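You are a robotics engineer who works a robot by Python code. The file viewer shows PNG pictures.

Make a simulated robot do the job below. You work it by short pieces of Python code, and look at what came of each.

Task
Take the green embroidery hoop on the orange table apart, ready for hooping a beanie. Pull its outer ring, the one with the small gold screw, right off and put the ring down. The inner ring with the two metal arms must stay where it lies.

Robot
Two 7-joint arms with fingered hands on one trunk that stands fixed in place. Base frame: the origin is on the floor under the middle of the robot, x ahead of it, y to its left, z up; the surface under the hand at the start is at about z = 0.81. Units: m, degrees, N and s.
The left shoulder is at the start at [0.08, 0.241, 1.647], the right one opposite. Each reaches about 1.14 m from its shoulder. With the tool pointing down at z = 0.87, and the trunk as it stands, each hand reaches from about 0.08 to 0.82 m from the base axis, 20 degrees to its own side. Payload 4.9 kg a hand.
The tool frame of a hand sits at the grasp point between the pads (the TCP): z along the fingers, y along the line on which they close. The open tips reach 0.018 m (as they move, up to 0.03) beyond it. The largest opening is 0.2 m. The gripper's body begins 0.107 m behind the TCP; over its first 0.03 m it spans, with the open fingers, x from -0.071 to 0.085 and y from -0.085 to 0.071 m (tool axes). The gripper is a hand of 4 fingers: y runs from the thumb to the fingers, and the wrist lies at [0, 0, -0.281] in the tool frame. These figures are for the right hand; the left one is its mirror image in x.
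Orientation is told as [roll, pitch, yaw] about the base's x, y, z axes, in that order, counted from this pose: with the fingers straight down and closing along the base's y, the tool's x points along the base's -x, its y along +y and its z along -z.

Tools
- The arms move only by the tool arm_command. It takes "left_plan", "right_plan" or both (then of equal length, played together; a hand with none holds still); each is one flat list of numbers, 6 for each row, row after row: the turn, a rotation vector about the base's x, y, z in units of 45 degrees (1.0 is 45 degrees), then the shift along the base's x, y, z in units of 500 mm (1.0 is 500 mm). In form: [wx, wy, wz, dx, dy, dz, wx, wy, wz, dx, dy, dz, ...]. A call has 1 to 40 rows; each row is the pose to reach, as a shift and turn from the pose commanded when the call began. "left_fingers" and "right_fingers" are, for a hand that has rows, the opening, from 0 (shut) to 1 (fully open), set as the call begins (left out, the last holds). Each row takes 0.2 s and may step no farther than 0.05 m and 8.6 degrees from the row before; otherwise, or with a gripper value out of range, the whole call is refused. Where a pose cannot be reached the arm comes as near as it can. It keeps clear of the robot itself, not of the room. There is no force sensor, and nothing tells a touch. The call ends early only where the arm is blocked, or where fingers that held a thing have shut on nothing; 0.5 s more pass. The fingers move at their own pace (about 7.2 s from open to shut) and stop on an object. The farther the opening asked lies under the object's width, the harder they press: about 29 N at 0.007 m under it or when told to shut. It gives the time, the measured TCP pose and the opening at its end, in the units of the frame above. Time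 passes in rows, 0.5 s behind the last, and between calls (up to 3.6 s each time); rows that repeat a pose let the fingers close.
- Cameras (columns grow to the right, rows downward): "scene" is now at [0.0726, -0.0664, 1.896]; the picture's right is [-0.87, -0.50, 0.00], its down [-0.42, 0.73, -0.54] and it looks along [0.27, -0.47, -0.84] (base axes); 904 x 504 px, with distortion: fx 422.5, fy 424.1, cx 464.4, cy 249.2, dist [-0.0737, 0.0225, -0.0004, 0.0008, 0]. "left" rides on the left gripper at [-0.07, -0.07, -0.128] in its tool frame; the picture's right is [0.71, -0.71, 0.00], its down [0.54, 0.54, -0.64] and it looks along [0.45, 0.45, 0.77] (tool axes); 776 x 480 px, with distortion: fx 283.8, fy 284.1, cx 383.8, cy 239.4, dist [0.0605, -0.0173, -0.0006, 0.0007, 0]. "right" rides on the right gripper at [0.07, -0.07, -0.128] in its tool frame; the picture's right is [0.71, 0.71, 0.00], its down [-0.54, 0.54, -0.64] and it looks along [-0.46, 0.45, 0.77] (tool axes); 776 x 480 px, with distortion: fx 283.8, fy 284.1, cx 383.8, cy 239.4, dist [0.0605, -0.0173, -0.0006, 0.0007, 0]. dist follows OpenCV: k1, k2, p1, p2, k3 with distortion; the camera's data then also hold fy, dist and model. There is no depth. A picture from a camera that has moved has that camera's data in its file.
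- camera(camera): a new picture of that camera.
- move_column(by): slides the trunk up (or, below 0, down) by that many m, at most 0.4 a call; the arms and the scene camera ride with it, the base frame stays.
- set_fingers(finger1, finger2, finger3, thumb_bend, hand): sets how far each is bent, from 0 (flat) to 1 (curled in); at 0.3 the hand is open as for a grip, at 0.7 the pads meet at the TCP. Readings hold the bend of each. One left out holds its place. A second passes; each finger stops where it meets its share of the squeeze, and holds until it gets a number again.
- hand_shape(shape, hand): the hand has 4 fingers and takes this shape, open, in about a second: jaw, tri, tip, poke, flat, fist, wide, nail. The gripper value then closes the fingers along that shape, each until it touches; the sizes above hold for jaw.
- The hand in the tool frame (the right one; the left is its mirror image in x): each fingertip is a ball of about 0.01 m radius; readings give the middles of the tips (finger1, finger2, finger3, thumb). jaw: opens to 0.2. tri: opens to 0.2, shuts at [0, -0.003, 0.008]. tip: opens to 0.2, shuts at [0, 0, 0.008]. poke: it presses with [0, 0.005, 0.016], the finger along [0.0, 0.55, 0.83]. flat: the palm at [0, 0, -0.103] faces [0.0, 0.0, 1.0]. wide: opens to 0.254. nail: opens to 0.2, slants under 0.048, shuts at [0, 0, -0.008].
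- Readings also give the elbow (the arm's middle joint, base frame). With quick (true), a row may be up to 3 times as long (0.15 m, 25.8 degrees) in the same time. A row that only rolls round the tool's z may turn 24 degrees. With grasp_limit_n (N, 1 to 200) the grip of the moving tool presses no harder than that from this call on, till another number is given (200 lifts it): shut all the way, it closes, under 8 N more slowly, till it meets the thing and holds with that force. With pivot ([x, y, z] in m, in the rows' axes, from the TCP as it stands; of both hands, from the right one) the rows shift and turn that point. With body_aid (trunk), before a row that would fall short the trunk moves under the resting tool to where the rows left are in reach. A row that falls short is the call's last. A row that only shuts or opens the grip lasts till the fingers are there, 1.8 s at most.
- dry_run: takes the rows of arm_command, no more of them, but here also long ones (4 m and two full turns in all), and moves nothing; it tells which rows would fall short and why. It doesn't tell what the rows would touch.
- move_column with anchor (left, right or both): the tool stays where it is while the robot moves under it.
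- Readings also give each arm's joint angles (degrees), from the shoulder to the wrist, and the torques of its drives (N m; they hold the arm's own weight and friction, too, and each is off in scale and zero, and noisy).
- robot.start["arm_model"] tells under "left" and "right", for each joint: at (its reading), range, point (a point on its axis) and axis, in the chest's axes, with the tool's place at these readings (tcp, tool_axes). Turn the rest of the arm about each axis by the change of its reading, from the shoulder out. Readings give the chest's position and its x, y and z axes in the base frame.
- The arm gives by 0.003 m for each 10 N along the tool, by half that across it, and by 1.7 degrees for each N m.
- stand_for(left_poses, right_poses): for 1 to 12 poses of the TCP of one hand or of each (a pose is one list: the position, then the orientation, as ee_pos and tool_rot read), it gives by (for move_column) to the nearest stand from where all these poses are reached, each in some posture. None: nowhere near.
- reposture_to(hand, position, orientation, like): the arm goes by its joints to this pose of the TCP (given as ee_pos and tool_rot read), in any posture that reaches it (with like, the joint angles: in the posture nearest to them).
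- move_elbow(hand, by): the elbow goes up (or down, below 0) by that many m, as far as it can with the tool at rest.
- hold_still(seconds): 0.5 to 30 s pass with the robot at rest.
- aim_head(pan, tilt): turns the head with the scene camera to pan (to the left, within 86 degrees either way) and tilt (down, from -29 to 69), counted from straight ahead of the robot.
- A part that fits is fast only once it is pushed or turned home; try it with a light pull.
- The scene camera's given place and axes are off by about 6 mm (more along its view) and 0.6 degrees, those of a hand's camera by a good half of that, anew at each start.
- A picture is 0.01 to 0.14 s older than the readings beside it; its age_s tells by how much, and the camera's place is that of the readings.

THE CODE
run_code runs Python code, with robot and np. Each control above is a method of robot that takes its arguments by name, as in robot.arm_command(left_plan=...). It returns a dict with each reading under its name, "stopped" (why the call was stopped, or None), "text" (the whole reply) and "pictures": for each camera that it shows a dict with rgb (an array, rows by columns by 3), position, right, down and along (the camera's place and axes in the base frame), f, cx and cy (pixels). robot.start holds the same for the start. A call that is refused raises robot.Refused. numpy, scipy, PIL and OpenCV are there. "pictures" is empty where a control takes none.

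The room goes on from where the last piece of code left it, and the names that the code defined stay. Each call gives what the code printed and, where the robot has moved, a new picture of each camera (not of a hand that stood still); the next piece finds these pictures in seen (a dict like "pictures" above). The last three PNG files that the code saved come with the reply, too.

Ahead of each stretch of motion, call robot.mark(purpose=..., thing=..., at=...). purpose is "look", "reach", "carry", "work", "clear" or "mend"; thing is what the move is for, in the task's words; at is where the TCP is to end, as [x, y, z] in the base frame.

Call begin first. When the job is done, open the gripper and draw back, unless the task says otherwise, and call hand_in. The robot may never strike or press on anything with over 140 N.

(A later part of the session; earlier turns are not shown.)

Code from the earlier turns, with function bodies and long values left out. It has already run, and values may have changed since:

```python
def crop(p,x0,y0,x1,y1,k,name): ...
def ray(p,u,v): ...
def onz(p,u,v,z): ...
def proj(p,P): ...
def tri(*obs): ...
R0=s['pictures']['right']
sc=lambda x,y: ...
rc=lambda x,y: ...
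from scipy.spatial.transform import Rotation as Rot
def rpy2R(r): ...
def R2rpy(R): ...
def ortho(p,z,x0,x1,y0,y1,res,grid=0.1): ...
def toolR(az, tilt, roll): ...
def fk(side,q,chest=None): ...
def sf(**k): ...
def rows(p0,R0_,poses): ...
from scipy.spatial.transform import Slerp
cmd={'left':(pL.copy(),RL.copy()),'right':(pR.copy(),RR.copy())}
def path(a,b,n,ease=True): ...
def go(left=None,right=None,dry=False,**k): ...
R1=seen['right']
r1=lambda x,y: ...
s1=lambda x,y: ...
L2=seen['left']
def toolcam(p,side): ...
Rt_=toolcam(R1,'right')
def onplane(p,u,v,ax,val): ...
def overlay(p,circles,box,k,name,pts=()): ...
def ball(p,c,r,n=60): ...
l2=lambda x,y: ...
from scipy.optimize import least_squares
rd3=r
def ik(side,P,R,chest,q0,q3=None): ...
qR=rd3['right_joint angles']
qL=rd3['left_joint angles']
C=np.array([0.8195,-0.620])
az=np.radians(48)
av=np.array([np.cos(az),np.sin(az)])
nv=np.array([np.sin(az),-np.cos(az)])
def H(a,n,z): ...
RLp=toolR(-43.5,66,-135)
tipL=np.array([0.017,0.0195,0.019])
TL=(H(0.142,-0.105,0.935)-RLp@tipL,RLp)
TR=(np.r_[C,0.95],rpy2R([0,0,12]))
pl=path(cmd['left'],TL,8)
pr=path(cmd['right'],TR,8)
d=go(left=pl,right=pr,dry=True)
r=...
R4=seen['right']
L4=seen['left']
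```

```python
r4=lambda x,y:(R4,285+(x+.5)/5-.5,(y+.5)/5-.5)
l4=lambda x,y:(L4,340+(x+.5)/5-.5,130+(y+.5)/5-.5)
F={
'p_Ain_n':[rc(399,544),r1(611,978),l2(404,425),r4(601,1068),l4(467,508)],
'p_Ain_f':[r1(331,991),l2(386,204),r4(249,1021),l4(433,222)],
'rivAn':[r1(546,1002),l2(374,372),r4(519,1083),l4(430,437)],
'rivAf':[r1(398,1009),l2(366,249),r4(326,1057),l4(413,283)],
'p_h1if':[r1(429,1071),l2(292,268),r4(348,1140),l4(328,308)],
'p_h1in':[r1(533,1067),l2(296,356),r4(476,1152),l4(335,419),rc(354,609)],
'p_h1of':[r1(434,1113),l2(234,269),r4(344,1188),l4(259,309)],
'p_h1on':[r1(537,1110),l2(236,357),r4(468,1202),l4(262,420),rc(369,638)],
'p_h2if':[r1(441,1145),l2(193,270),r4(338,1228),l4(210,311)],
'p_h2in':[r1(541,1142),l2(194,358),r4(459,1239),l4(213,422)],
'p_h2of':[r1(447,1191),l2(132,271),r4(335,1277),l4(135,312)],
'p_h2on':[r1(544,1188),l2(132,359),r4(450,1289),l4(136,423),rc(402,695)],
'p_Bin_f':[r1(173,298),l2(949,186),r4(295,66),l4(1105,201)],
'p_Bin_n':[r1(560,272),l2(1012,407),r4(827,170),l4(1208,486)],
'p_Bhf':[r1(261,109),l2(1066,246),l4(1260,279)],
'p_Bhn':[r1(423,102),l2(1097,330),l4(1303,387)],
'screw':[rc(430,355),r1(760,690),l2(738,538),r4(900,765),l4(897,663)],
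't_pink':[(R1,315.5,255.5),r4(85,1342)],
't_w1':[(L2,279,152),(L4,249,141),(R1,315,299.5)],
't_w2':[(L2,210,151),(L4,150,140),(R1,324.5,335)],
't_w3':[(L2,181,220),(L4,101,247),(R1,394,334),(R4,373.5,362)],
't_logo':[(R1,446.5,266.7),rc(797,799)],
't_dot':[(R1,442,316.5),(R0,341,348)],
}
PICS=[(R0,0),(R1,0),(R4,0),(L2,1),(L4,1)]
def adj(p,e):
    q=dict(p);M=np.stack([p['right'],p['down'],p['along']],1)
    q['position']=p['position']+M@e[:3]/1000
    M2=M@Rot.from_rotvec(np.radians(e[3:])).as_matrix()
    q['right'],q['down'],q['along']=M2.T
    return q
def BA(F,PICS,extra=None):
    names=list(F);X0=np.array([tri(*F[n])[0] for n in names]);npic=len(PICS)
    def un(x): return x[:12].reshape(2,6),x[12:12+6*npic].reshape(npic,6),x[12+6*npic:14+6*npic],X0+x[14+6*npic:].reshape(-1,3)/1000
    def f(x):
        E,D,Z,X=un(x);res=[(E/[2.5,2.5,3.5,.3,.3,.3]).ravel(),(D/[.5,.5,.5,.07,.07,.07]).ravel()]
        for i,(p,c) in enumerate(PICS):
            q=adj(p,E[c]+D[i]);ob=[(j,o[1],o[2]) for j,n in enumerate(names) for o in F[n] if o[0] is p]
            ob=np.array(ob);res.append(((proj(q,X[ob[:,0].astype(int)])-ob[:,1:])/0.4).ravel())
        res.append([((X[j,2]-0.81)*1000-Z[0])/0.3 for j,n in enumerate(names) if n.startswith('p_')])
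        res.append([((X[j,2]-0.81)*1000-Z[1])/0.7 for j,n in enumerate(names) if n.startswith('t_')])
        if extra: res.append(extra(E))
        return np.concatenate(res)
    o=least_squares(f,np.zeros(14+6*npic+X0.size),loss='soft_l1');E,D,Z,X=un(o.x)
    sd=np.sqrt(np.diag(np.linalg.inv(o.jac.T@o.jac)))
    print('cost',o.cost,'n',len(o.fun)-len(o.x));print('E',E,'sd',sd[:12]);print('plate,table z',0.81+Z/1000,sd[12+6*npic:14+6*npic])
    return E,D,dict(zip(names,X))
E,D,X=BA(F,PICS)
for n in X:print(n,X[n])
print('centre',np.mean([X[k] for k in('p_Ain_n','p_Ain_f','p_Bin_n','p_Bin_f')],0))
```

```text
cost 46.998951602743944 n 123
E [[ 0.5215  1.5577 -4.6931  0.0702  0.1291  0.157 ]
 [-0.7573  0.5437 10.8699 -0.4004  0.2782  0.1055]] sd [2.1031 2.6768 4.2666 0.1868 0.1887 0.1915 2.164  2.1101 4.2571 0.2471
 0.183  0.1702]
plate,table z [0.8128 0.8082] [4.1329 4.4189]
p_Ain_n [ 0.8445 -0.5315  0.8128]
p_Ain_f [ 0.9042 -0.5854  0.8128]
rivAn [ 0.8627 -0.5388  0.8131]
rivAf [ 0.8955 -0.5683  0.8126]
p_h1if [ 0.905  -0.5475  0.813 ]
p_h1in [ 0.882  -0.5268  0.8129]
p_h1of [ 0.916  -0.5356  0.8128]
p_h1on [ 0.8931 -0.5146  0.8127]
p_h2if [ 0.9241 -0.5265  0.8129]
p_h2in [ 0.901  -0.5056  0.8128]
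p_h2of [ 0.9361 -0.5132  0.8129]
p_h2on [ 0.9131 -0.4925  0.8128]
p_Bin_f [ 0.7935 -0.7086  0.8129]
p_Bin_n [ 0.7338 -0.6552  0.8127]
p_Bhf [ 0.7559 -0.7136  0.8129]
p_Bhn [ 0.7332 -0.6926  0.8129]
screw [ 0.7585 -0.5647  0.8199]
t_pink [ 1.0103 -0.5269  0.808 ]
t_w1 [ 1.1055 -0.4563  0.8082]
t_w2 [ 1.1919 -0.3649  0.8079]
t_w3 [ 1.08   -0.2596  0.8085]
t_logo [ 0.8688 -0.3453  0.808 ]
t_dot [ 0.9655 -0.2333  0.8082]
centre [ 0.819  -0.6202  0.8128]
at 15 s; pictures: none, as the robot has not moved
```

```python
cal=[adj(p,E[c]+D[i]) for i,(p,c) in enumerate(PICS)]
cR0,cR1,cR4,cL2,cL4=cal
C=np.array([0.819,-0.6202]);az=np.radians(48.1);av=np.array([np.cos(az),np.sin(az)]);nv=np.array([np.sin(az),-np.cos(az)])
def toH(P): return np.array([(P[:2]-C)@av,(P[:2]-C)@nv,P[2]])
for n in X:print(n,toH(X[n]))
def cc(o,q): return (q,o[1],o[2])
print('lug corner',[toH(tri(cc(r4(*a),cR4),cc(l4(*b),cL4),cc(r1(*c),cR1))[0]) for a,b,c in [((960,668),(995,652),(775,607)),((933,738),(932,657),(773,668)),((912,795),(868,664),(772,714)),((890,857),(803,668),(772,769))]])
def circ(r,z,c=None,n=160):
    c=C if c is None else c;t=np.linspace(0,2*np.pi,n);return np.stack([c[0]+r*np.cos(t),c[1]+r*np.sin(t),np.full(n,z)],1)
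def fitcirc(obs,x0):
    def f(x): return [ (np.linalg.norm(onz(*o,x[3])[:2]-x[:2])-x[2])*1000 for o in obs]
    o=least_squares(f,x0,x_scale=0.001);return o.x,np.round(o.fun,1)
print('inner top inner edge',fitcirc([cc(r4(*a),cR4) for a in [(490,313),(300,368),(680,370),(137,640),(828,680),(480,1010),(250,900),(720,920)]]+[cc(l4(*a),cL4) for a in [(557,290),(620,440),(880,548),(1080,460),(1120,360),(780,104)]],[0.819,-0.62,0.06,0.83]))
print('inner bottom edge',fitcirc([cc(r4(*a),cR4) for a in [(162,620),(230,830),(480,953),(720,860),(803,650)]]+[cc(l4(*a),cL4) for a in [(600,215),(750,161),(1035,320),(1058,420)]],[0.819,-0.62,0.06,0.81]))
print('outer top inner edge',fitcirc([cc(r4(*a),cR4) for a in [(490,238),(300,292),(690,300),(98,620),(140,450),(868,640)]]+[cc(l4(*a),cL4) for a in [(518,290),(560,430),(660,530),(780,587),(1050,545)]],[0.819,-0.62,0.068,0.82]))
cs=[(circ(0.0735,0.823),(255,0,0)),(circ(0.0735,0.812),(0,0,255)),(circ(0.0735,0.808),(255,255,255))]
overlay(cL4,cs,(420,135,590,280),7,'a.png');overlay(cR0,cs,(190,165,280,275),9,'b.png');
```

```text
p_Ain_n [ 0.083  -0.0403  0.8128]
p_Ain_f [0.0828 0.0401 0.8128]
rivAn [ 0.0898 -0.0218  0.8131]
rivAf [0.0897 0.0223 0.8126]
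p_h1if [0.1115 0.0155 0.813 ]
p_h1in [ 0.1116 -0.0155  0.8129]
p_h1of [0.1277 0.0157 0.8128]
p_h1on [ 0.128  -0.0154  0.8127]
p_h2if [0.1399 0.0156 0.8129]
p_h2in [ 0.1401 -0.0154  0.8128]
p_h2of [0.1579 0.0156 0.8129]
p_h2on [ 0.1579 -0.0152  0.8128]
p_Bin_f [-0.0828  0.04    0.8129]
p_Bin_n [-0.083  -0.0401  0.8127]
p_Bhf [-0.1116  0.0154  0.8129]
p_Bhn [-0.1112 -0.0155  0.8129]
screw [ 0.0009 -0.0821  0.8199]
t_pink [0.1972 0.08   0.808 ]
t_w1 [0.3133 0.1038 0.8082]
t_w2 [0.4391 0.107  0.8079]
t_w3 [ 0.4426 -0.0466  0.8085]
t_logo [ 0.2378 -0.1465  0.808 ]
t_dot [ 0.3858 -0.1494  0.8082]
lug corner [array([-0.0187, -0.0835,  0.8241]), array([-0.0056, -0.0836,  0.824 ]), array([ 0.0064, -0.0841,  0.8218]), array([ 0.0197, -0.0844,  0.8217])]
inner top inner edge (array([ 0.8182, -0.6196,  0.0608,  0.8299]), array([-0. ,  0. ,  0.3,  1.1, -0.4,  0.7, -1.7,  0.7,  0.1,  0.5, -0.8,
       -1. ,  0.9, -0.6]))
inner bottom edge (array([ 0.8188, -0.6193,  0.0605,  0.809 ]), array([ 0.4,  0.6, -0.8,  1.2, -0.5, -0.8,  0.1, -0.1, -0.2]))
outer top inner edge (array([ 0.8185, -0.6201,  0.0688,  0.8238]), array([ 0.2, -0.6,  0.1,  0.3,  0.3,  0.1, -0.1, -0.5, -0.1,  0.9, -0.5]))
at 15 s; pictures: a.png, b.png
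```

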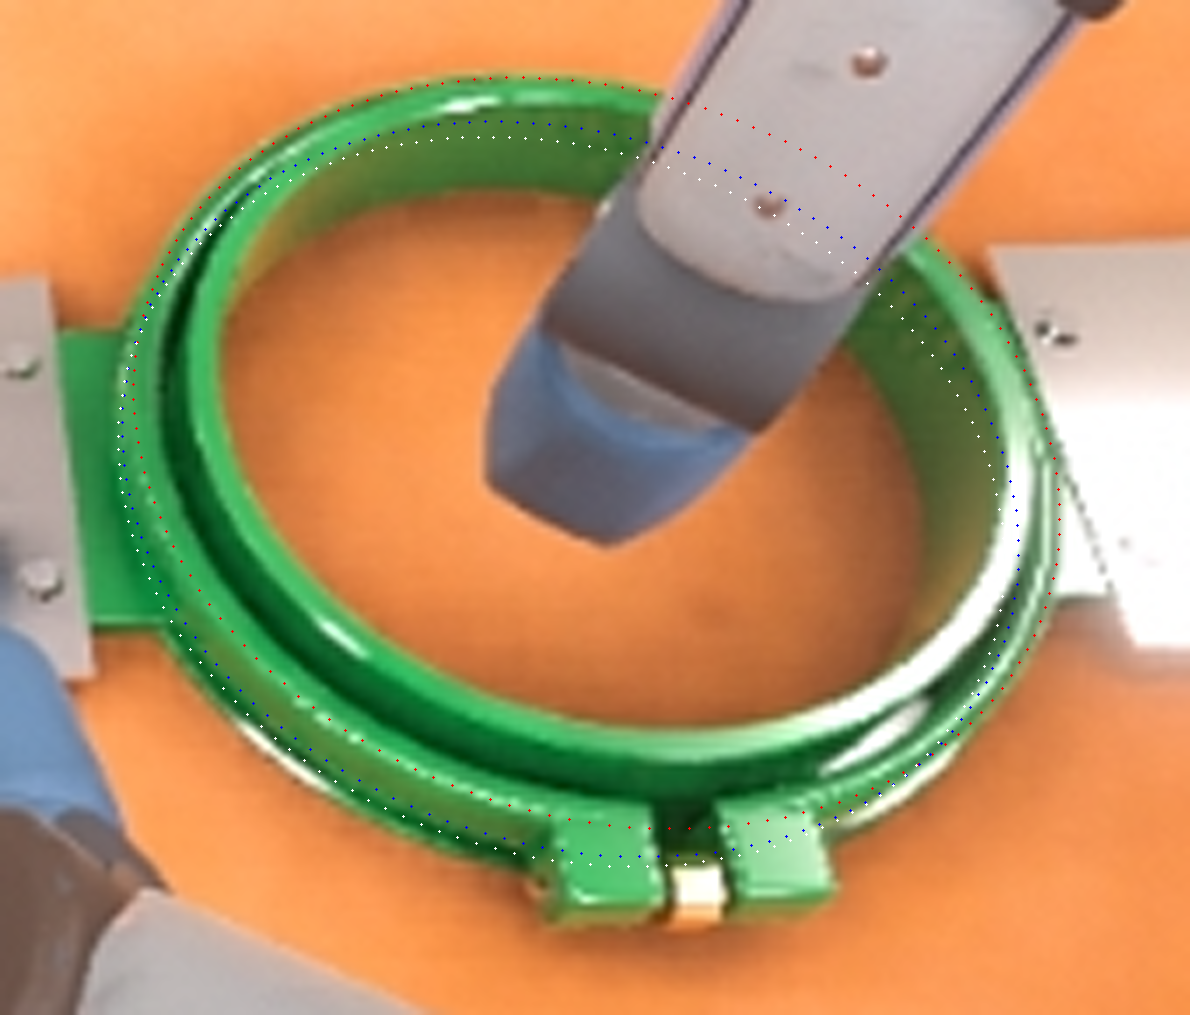

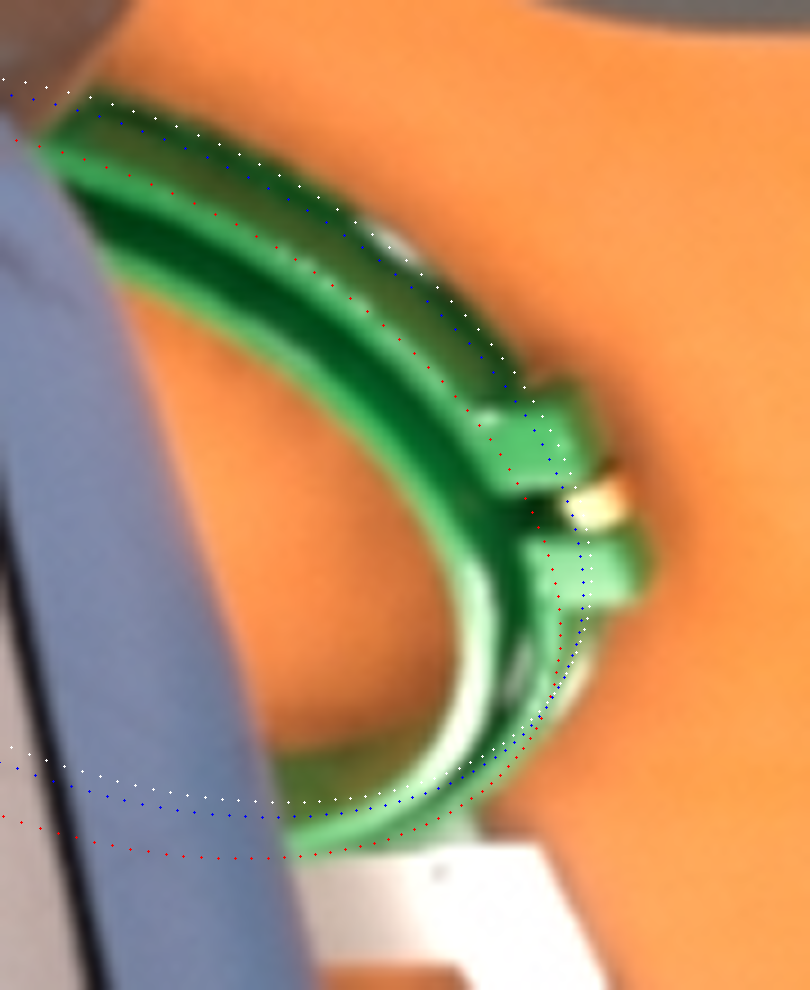

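```python
robot.mark(purpose='reach',thing='outer ring of the green embroidery hoop',at=[0.819,-0.620,0.828])
def brief(r):
    for l in r['text'].split('\n'):
        if not any(k in l for k in('shape','allow a turn','chest axes','head pan')):print(l)
r=robot.move_column(by=-0.205,anchor='both');brief(r)
if r['stopped'] is None and r['right_ee_pos'][2]>0.945 and r['left_ee_pos'][2]>0.96:
    r=robot.move_column(by=-0.09);print();brief(r)
```

```text
t: 18.6
left_ee_pos: [0.8297, -0.4389, 0.9686]
left_tool_rot: [-57.9, -40.2, 24.3]
left_opening: 0.1953
left_bend: [0.58, 0.56, 0.57, 0.78]
left_fingertips: [[-0.0315, 0.0052, 0.0183], [0.0016, 0.0344, 0.0187], [0.0319, 0.0045, 0.0196], [0.0, 0.0257, -0.0088]]
left_joint angles: [-39.0, 47.0, -5.2, 67.2, 3.2, -47.7, 135.9]
left_joint torques: [0.15, 41.39, 1.72, 15.17, 0.2, 2.17, 0.03]
left_elbow: [0.3522, 0.0154, 0.9573]
right_ee_pos: [0.8184, -0.6164, 0.9522]
right_tool_rot: [0.1, 0.1, 12.0]
right_opening: 0.1704
right_bend: [0.35, 0.35, 0.35, 0.36]
right_fingertips: [[0.0957, 0.0001, 0.0088], [-0.0004, 0.0961, 0.0081], [-0.0958, -0.0006, 0.0077], [0.0, -0.0971, 0.0077]]
right_joint angles: [28.9, 67.8, -4.7, 47.5, 4.9, -114.9, -127.0]
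right_joint torques: [-0.71, 29.82, 1.91, 14.9, 0.03, 0.27, 0.12]
right_elbow: [0.4587, -0.4447, 1.0993]
trunk travel left (down, up): [-0.25, 0.59]
chest position: [0.0069, -0.0044, 1.2315]

t: 20.3
left_ee_pos: [0.8284, -0.4371, 0.8786]
left_tool_rot: [-57.8, -40.1, 24.4]
left_opening: 0.1953
left_bend: [0.58, 0.56, 0.57, 0.78]
left_fingertips: [[-0.0315, 0.0052, 0.0183], [0.0016, 0.0344, 0.0187], [0.0319, 0.0045, 0.0196], [0.0, 0.0257, -0.0088]]
left_joint angles: [-39.0, 47.0, -5.2, 67.0, 3.3, -47.4, 135.8]
left_joint torques: [0.43, 41.97, 1.25, 14.65, 0.12, 2.18, 0.01]
left_elbow: [0.3541, 0.0172, 0.8683]
right_ee_pos: [0.8171, -0.617, 0.8636]
right_tool_rot: [0.1, 0.1, 12.0]
right_opening: 0.1704
right_bend: [0.35, 0.35, 0.35, 0.36]
right_fingertips: [[0.0957, 0.0001, 0.0088], [-0.0004, 0.0961, 0.0081], [-0.0958, -0.0006, 0.0077], [0.0, -0.0971, 0.0077]]
right_joint angles: [29.0, 67.7, -5.0, 47.7, 5.2, -114.8, -126.9]
right_joint torques: [-0.19, 30.36, 2.24, 14.65, 0.04, 0.29, 0.06]
right_elbow: [0.4572, -0.4472, 1.0088]
trunk travel left (down, up): [-0.16, 0.68]
chest position: [0.0058, -0.0034, 1.1432]
at 20 s; pictures: scene, right, left
```

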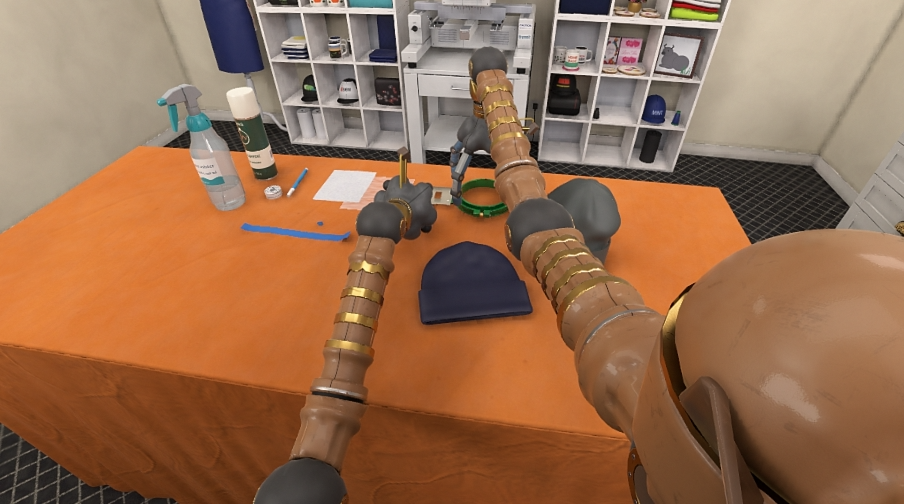

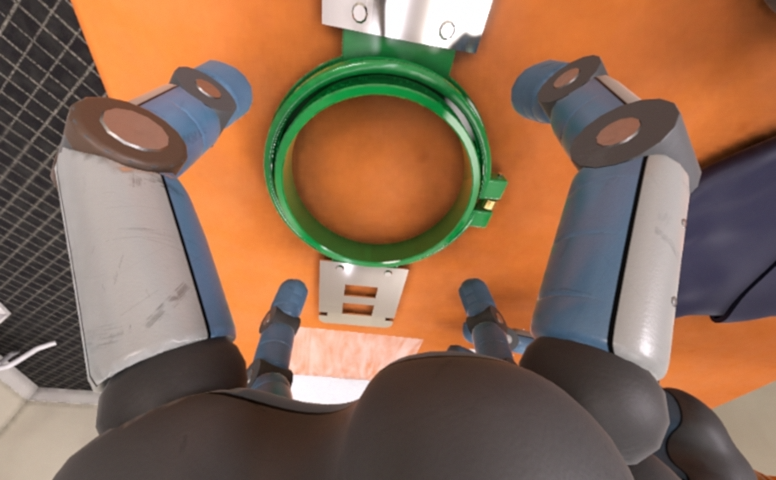

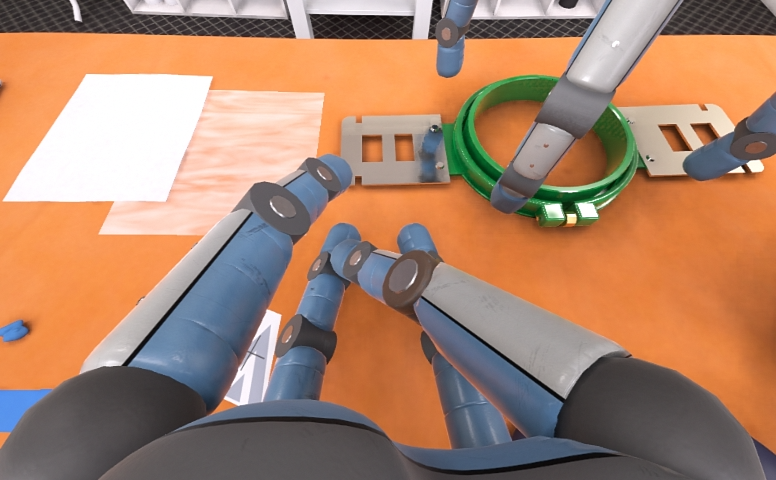

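```python
R5=seen['right'];L5=seen['left'];S5=seen['scene'];rd5=r
def tips(rd,side):
    return np.array(rd[side+'_ee_pos'])+np.array(rd[side+'_fingertips'])@rpy2R(rd[side+'_tool_rot']).T
cR5=adj(R5,E[0]);cL5=adj(L5,E[1])
P=np.array(list(X.values()))
cs=[(P,(255,0,0)),(circ(0.074,0.8235),(255,0,0))]
overlay(cR5,cs+[(ball(cR5,c,0.01),(255,255,0)) for c in np.r_[tips(rd5,'right'),tips(rd5,'left')]],(170,0,610,360),3,'a.png')
overlay(cL5,cs+[(ball(cL5,c,0.01),(255,255,0)) for c in np.r_[tips(rd5,'right'),tips(rd5,'left')]],(290,0,776,290),3,'b.png')
print([toH(p) for p in tips(rd5,'right')]);print([toH(p) for p in tips(rd5,'left')])
```

```text
[array([-0.0762, -0.06  ,  0.855 ]), array([ 0.0581, -0.081 ,  0.8557]), array([0.0782, 0.0534, 0.8557]), array([-0.0561,  0.0749,  0.8557])]
[array([ 0.1679, -0.0903,  0.8881]), array([ 0.1655, -0.108 ,  0.8477]), array([ 0.1229, -0.1084,  0.8472]), array([ 0.1611, -0.1302,  0.8656])]
at 20 s; pictures: a.png, b.png
```

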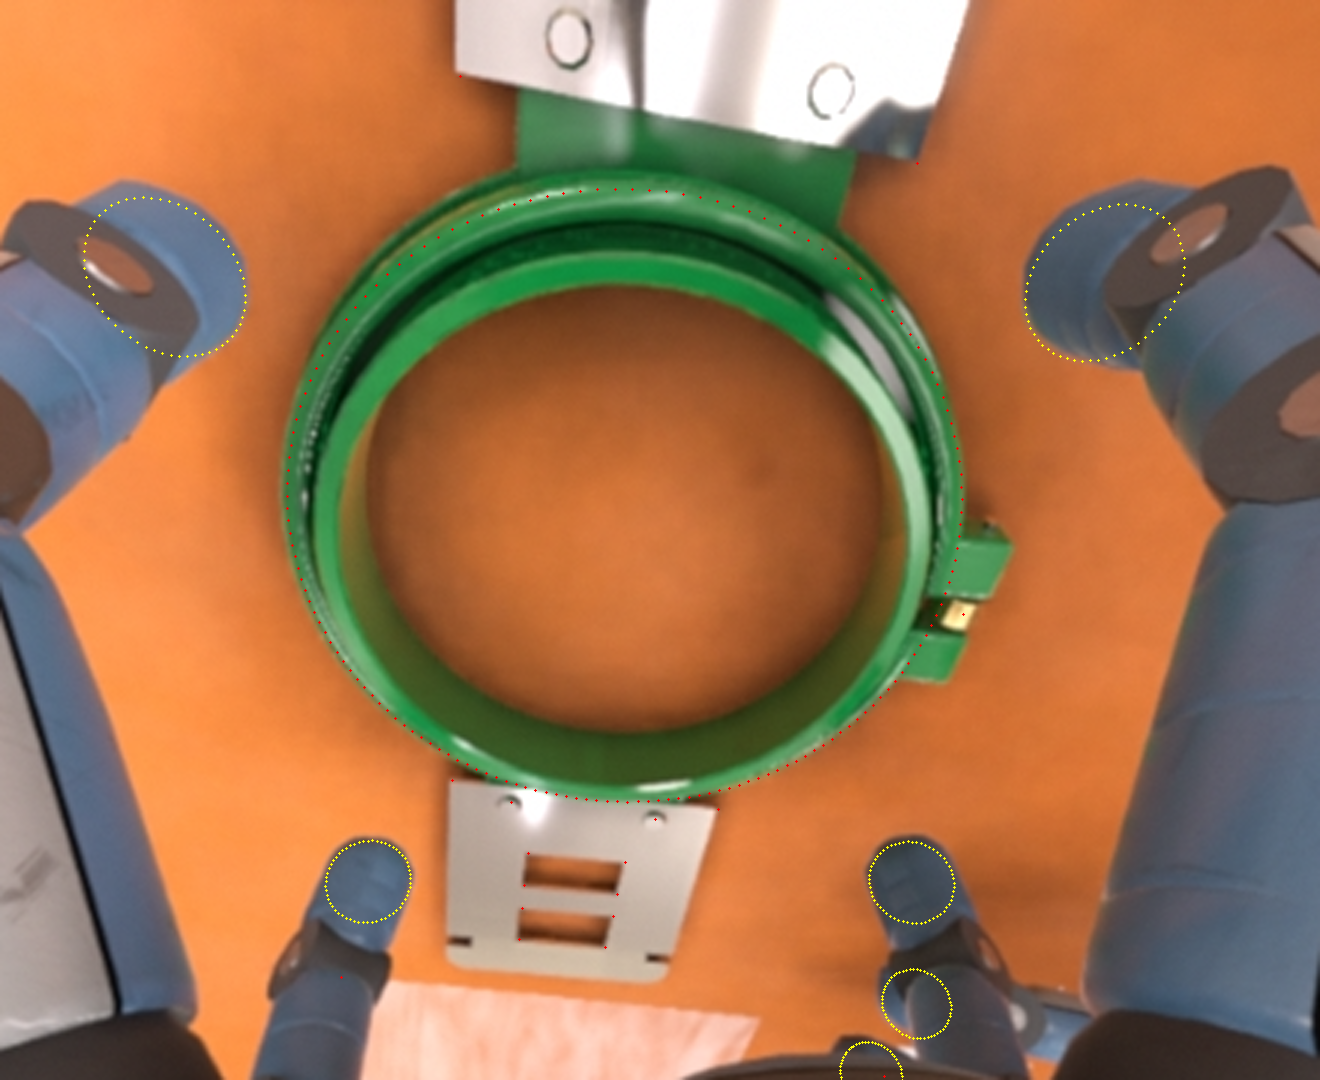

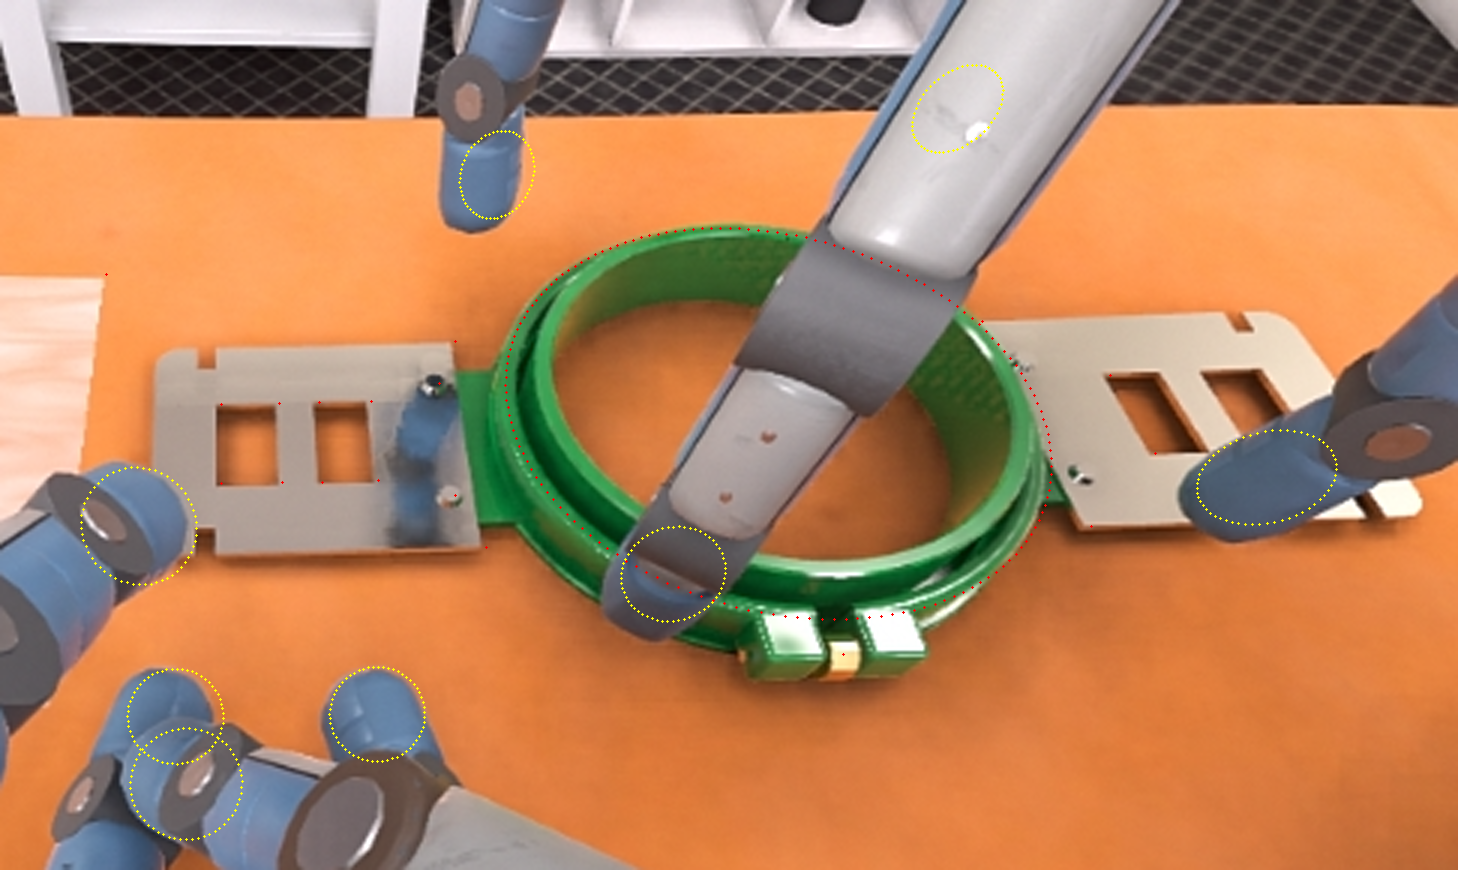

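```python
cmd['right']=(np.array([0.8178,-0.6171,0.863]),rpy2R([0.1,0.1,12]))
cmd['left']=(np.array([0.8291,-0.4383,0.8786]),rpy2R([-57.9,-40.1,24.4]))
RLp=cmd['left'][1];tipL=np.array([0.0168,0.0195,0.0192])
def bez(a,m,b,n,Ra=None,Rb=None):
    out=[];sl=Slerp([0,1],Rot.from_matrix([Ra,Ra if Rb is None else Rb]))
    for i in range(1,n+1):
        t=i/n;t=t*t*(3-2*t);out.append(((1-t)**2*a+2*t*(1-t)*m+t*t*b,sl(t).as_matrix()))
    return out
pl=bez(cmd['left'][0],H(0.138,-0.03,0.846)-RLp@tipL,H(0.137,-0.024,0.826)-RLp@tipL,8,RLp)
pr=path(cmd['right'],(np.array([0.819,-0.6205,0.829]),rpy2R([0,0,12])),8)
d=go(left=pl,right=pr,dry=True);print(d)
if 'every row' in d:
    r=go(left=pl,right=pr,right_fingers=0.83);brief(r)
```

```text
every row is in reach
left fingertips at the last pose, as now bent (base frame): [[0.922, -0.497, 0.866], [0.907, -0.487, 0.826], [0.878, -0.518, 0.825], [0.887, -0.475, 0.843]]
right fingertips at the last pose, as now bent (base frame): [[0.726, -0.641, 0.819], [0.799, -0.527, 0.819], [0.913, -0.601, 0.819], [0.84, -0.716, 0.819]]
t: 22.4
left_ee_pos: [0.8881, -0.4993, 0.8566]
left_tool_rot: [-57.8, -40.1, 24.4]
left_opening: 0.1953
left_bend: [0.58, 0.56, 0.57, 0.78]
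left_fingertips: [[-0.0315, 0.0052, 0.0183], [0.0016, 0.0344, 0.0187], [0.0312, 0.0027, 0.0191], [-0.0002, 0.0251, -0.0078]]
left_joint angles: [-41.1, 63.3, -4.3, 32.0, 4.0, -28.8, 134.7]
left_joint torques: [0.93, 45.36, 1.11, 14.91, 0.04, 1.5, 0.09]
left_elbow: [0.3924, -0.0371, 0.9821]
right_ee_pos: [0.8178, -0.6205, 0.8284]
right_tool_rot: [0.0, 0.0, 12.0]
right_opening: 0.1624
right_bend: [0.37, 0.37, 0.37, 0.38]
right_fingertips: [[0.0924, 0.0004, 0.0076], [0.0, 0.092, 0.0076], [-0.0922, -0.0005, 0.0078], [0.0002, -0.0925, 0.0078]]
right_joint angles: [29.2, 65.9, -5.3, 46.6, 5.2, -111.9, -127.1]
right_joint torques: [0.0, 29.27, 2.71, 14.45, -0.01, 0.35, 0.09]
right_elbow: [0.4532, -0.4471, 0.9982]
trunk travel left (down, up): [-0.16, 0.68]
chest position: [0.0061, -0.0038, 1.1431]
at 22 s; pictures: scene, right, left
```

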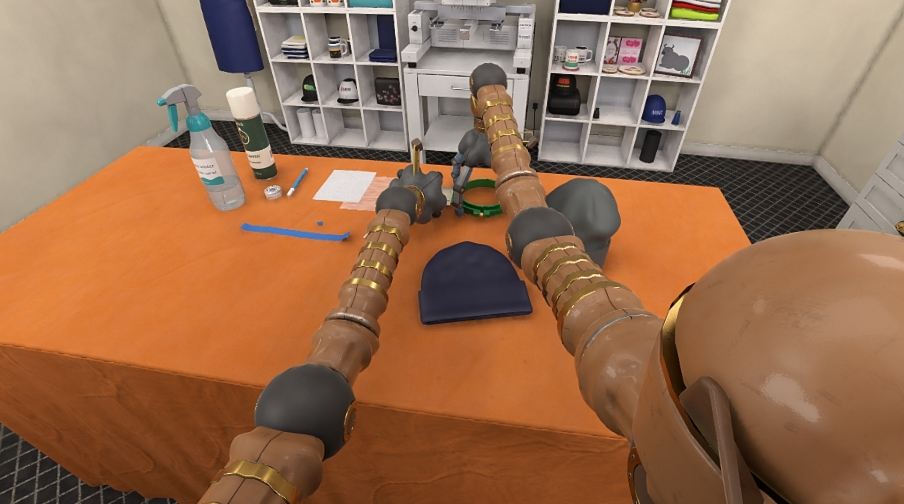

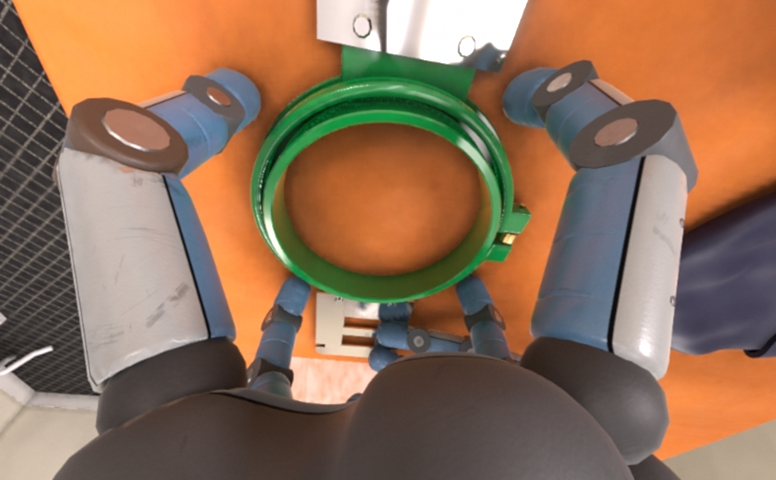

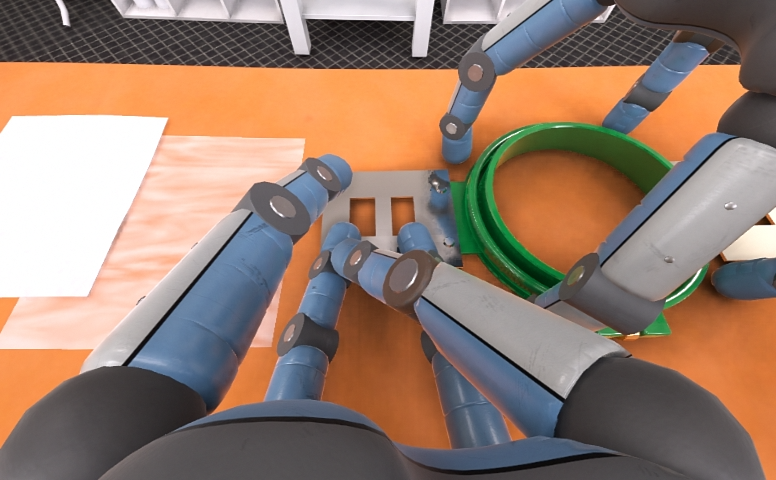

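```python
R6=seen['right'];L6=seen['left'];S6=seen['scene'];rd6=r
def show(rd,Rp,Lp,extra=()):
    cR=adj(Rp,E[0]);cL=adj(Lp,E[1])
    cs=[(np.array(list(X.values())),(255,0,0)),(circ(0.074,0.8235),(255,0,0)),(circ(0.0607,0.83),(255,255,255))]+list(extra)
    T=np.r_[tips(rd,'right'),tips(rd,'left')]
    overlay(cR,cs+[(ball(cR,c,0.01),(255,255,0)) for c in T],(170,0,610,380),3,'a.png')
    overlay(cL,cs+[(ball(cL,c,0.01),(255,255,0)) for c in T],(290,80,776,360),3,'b.png')
    print([toH(p) for p in tips(rd,'right')]);print([toH(p) for p in tips(rd,'left')])
show(rd6,R6,L6)
crop(S6,390,160,530,240,9,'c.png')
```

```text
[array([-0.0754, -0.0555,  0.8208]), array([ 0.0532, -0.075 ,  0.8208]), array([0.0732, 0.054 , 0.8206]), array([-0.0557,  0.0739,  0.8206])]
[array([ 0.1614, -0.0043,  0.8661]), array([ 0.1591, -0.022 ,  0.8257]), array([ 0.1157, -0.0222,  0.827 ]), array([ 0.1544, -0.0431,  0.8437])]
at 22 s; pictures: a.png, b.png, c.png
```

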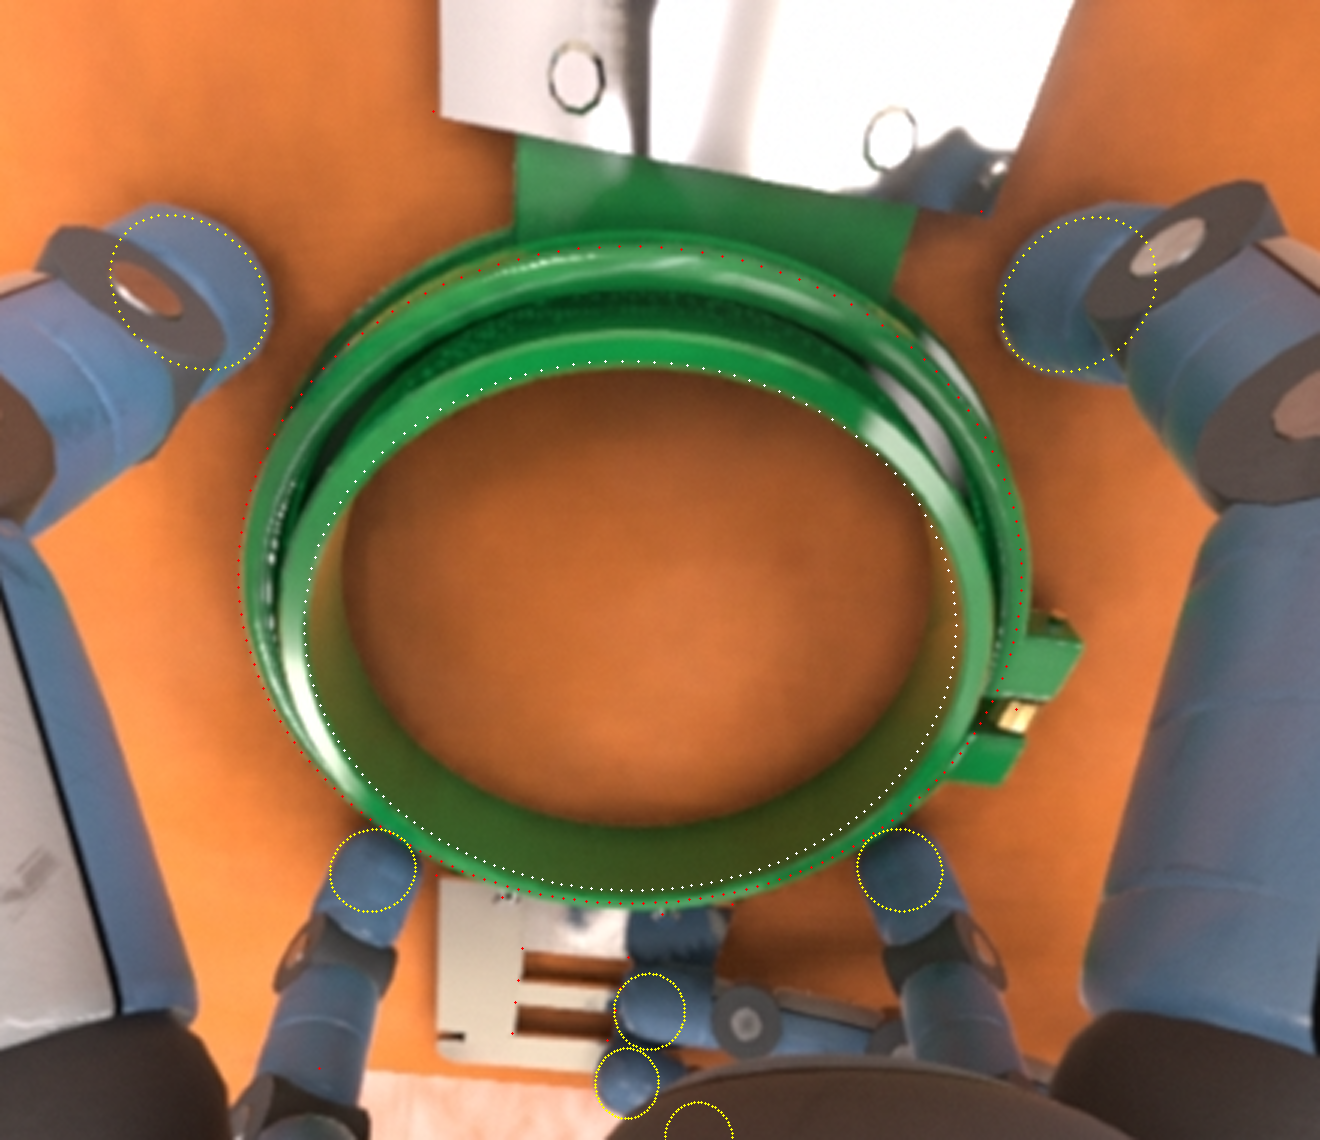

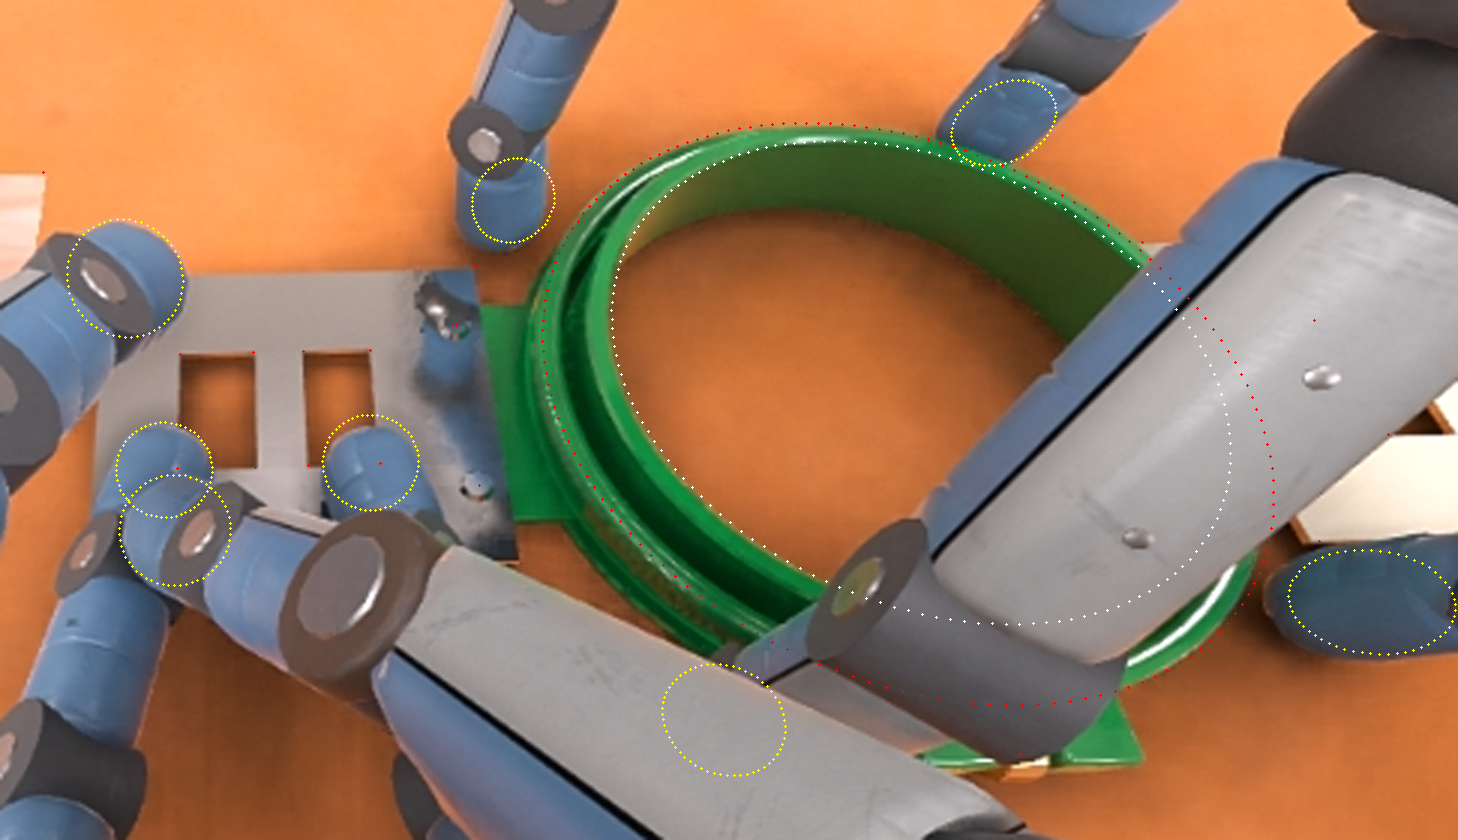

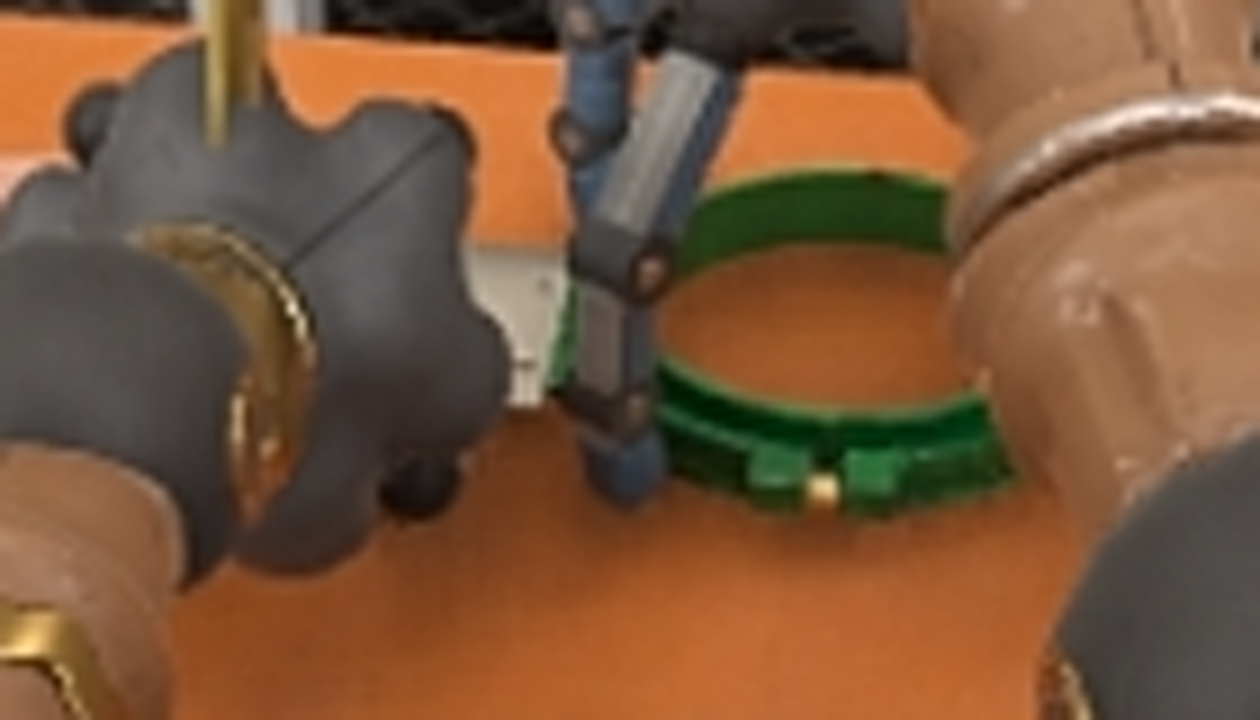

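```python
robot.mark(purpose='work',thing='outer ring of the green embroidery hoop',at=[0.8195,-0.620,0.828])
a=cmd['right'];b=cmd['left']
pr=[(a[0]+np.array([0.0008,0.0003,-0.0005]),a[1])]*6
pl=[(b[0]+np.array([0,0,-0.0035*t]),b[1]) for t in (0.15,0.3,0.45,0.6,0.8,1)]
r=go(left=pl,right=pr,right_fingers=0.6,grasp_limit_n=22);brief(r)
print(r['pictures'].keys())
```

```text
t: 24.9
left_ee_pos: [0.887, -0.4994, 0.8539]
left_tool_rot: [-58.0, -40.3, 24.5]
left_opening: 0.1953
left_bend: [0.58, 0.57, 0.58, 0.81]
left_fingertips: [[-0.0315, 0.0052, 0.0183], [0.0002, 0.0317, 0.0174], [0.0287, 0.0026, 0.0177], [-0.0002, 0.0251, -0.009]]
left_joint angles: [-41.2, 63.5, -4.2, 31.3, 4.0, -28.2, 134.7]
left_joint torques: [-0.08, 42.38, 1.25, 12.83, 0.34, 0.91, -0.01]
left_elbow: [0.392, -0.0367, 0.9786]
right_ee_pos: [0.8186, -0.6208, 0.8292]
right_tool_rot: [0.0, 0.0, 12.0]
right_opening: 0.1391
right_bend: [0.42, 0.42, 0.42, 0.42]
right_fingertips: [[0.081, -0.0022, 0.008], [0.0007, 0.0792, 0.0078], [-0.0791, -0.0022, 0.0085], [0.0003, -0.0815, 0.0074]]
right_joint angles: [29.1, 66.1, -5.3, 46.0, 5.2, -111.5, -127.1]
right_joint torques: [-0.77, 28.75, 1.57, 14.5, -0.05, 0.68, 0.02]
right_elbow: [0.455, -0.4463, 0.9991]
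trunk travel left (down, up): [-0.16, 0.68]
chest position: [0.0056, -0.0034, 1.1431]
dict_keys([])
at 25 s; pictures: scene, right
```

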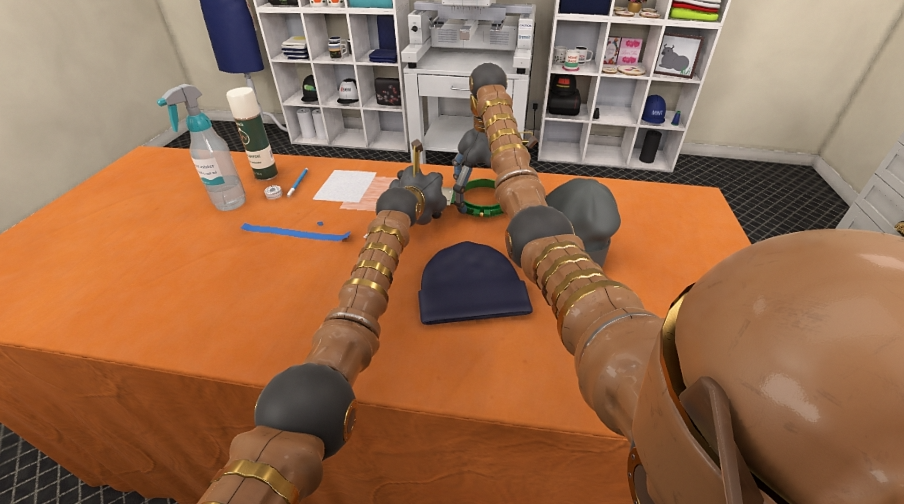

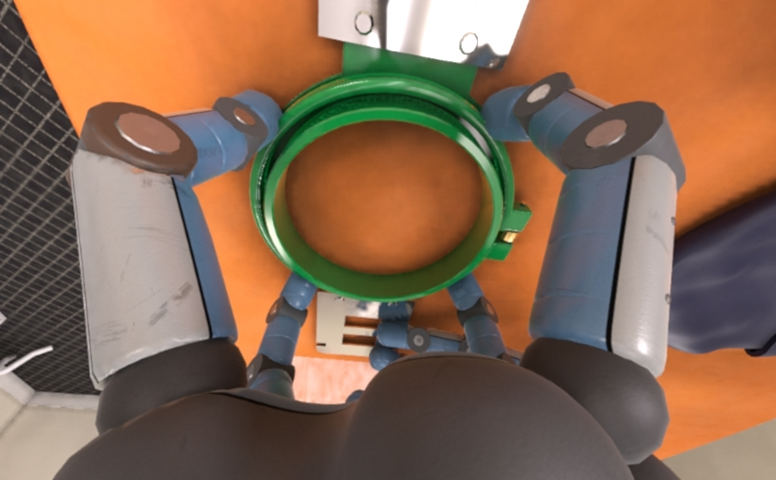

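```python
R7=seen['right'];rd7=r
c=robot.camera(camera='left');L7=c['pictures']['left']
print(c['text'][:1500])
show(rd7,R7,L7)
crop(seen['scene'],390,160,530,240,9,'c.png')
```

```text
taken
[array([-0.0675, -0.0458,  0.8212]), array([ 0.0454, -0.0643,  0.8214]), array([0.0619, 0.0485, 0.8207]), array([-0.049 ,  0.0658,  0.8218])]
[array([ 0.1606, -0.0051,  0.8635]), array([ 0.1574, -0.0226,  0.8262]), array([ 0.1167, -0.0233,  0.8265]), array([ 0.1536, -0.0449,  0.8414])]
at 25 s; pictures: a.png, b.png, c.png
```

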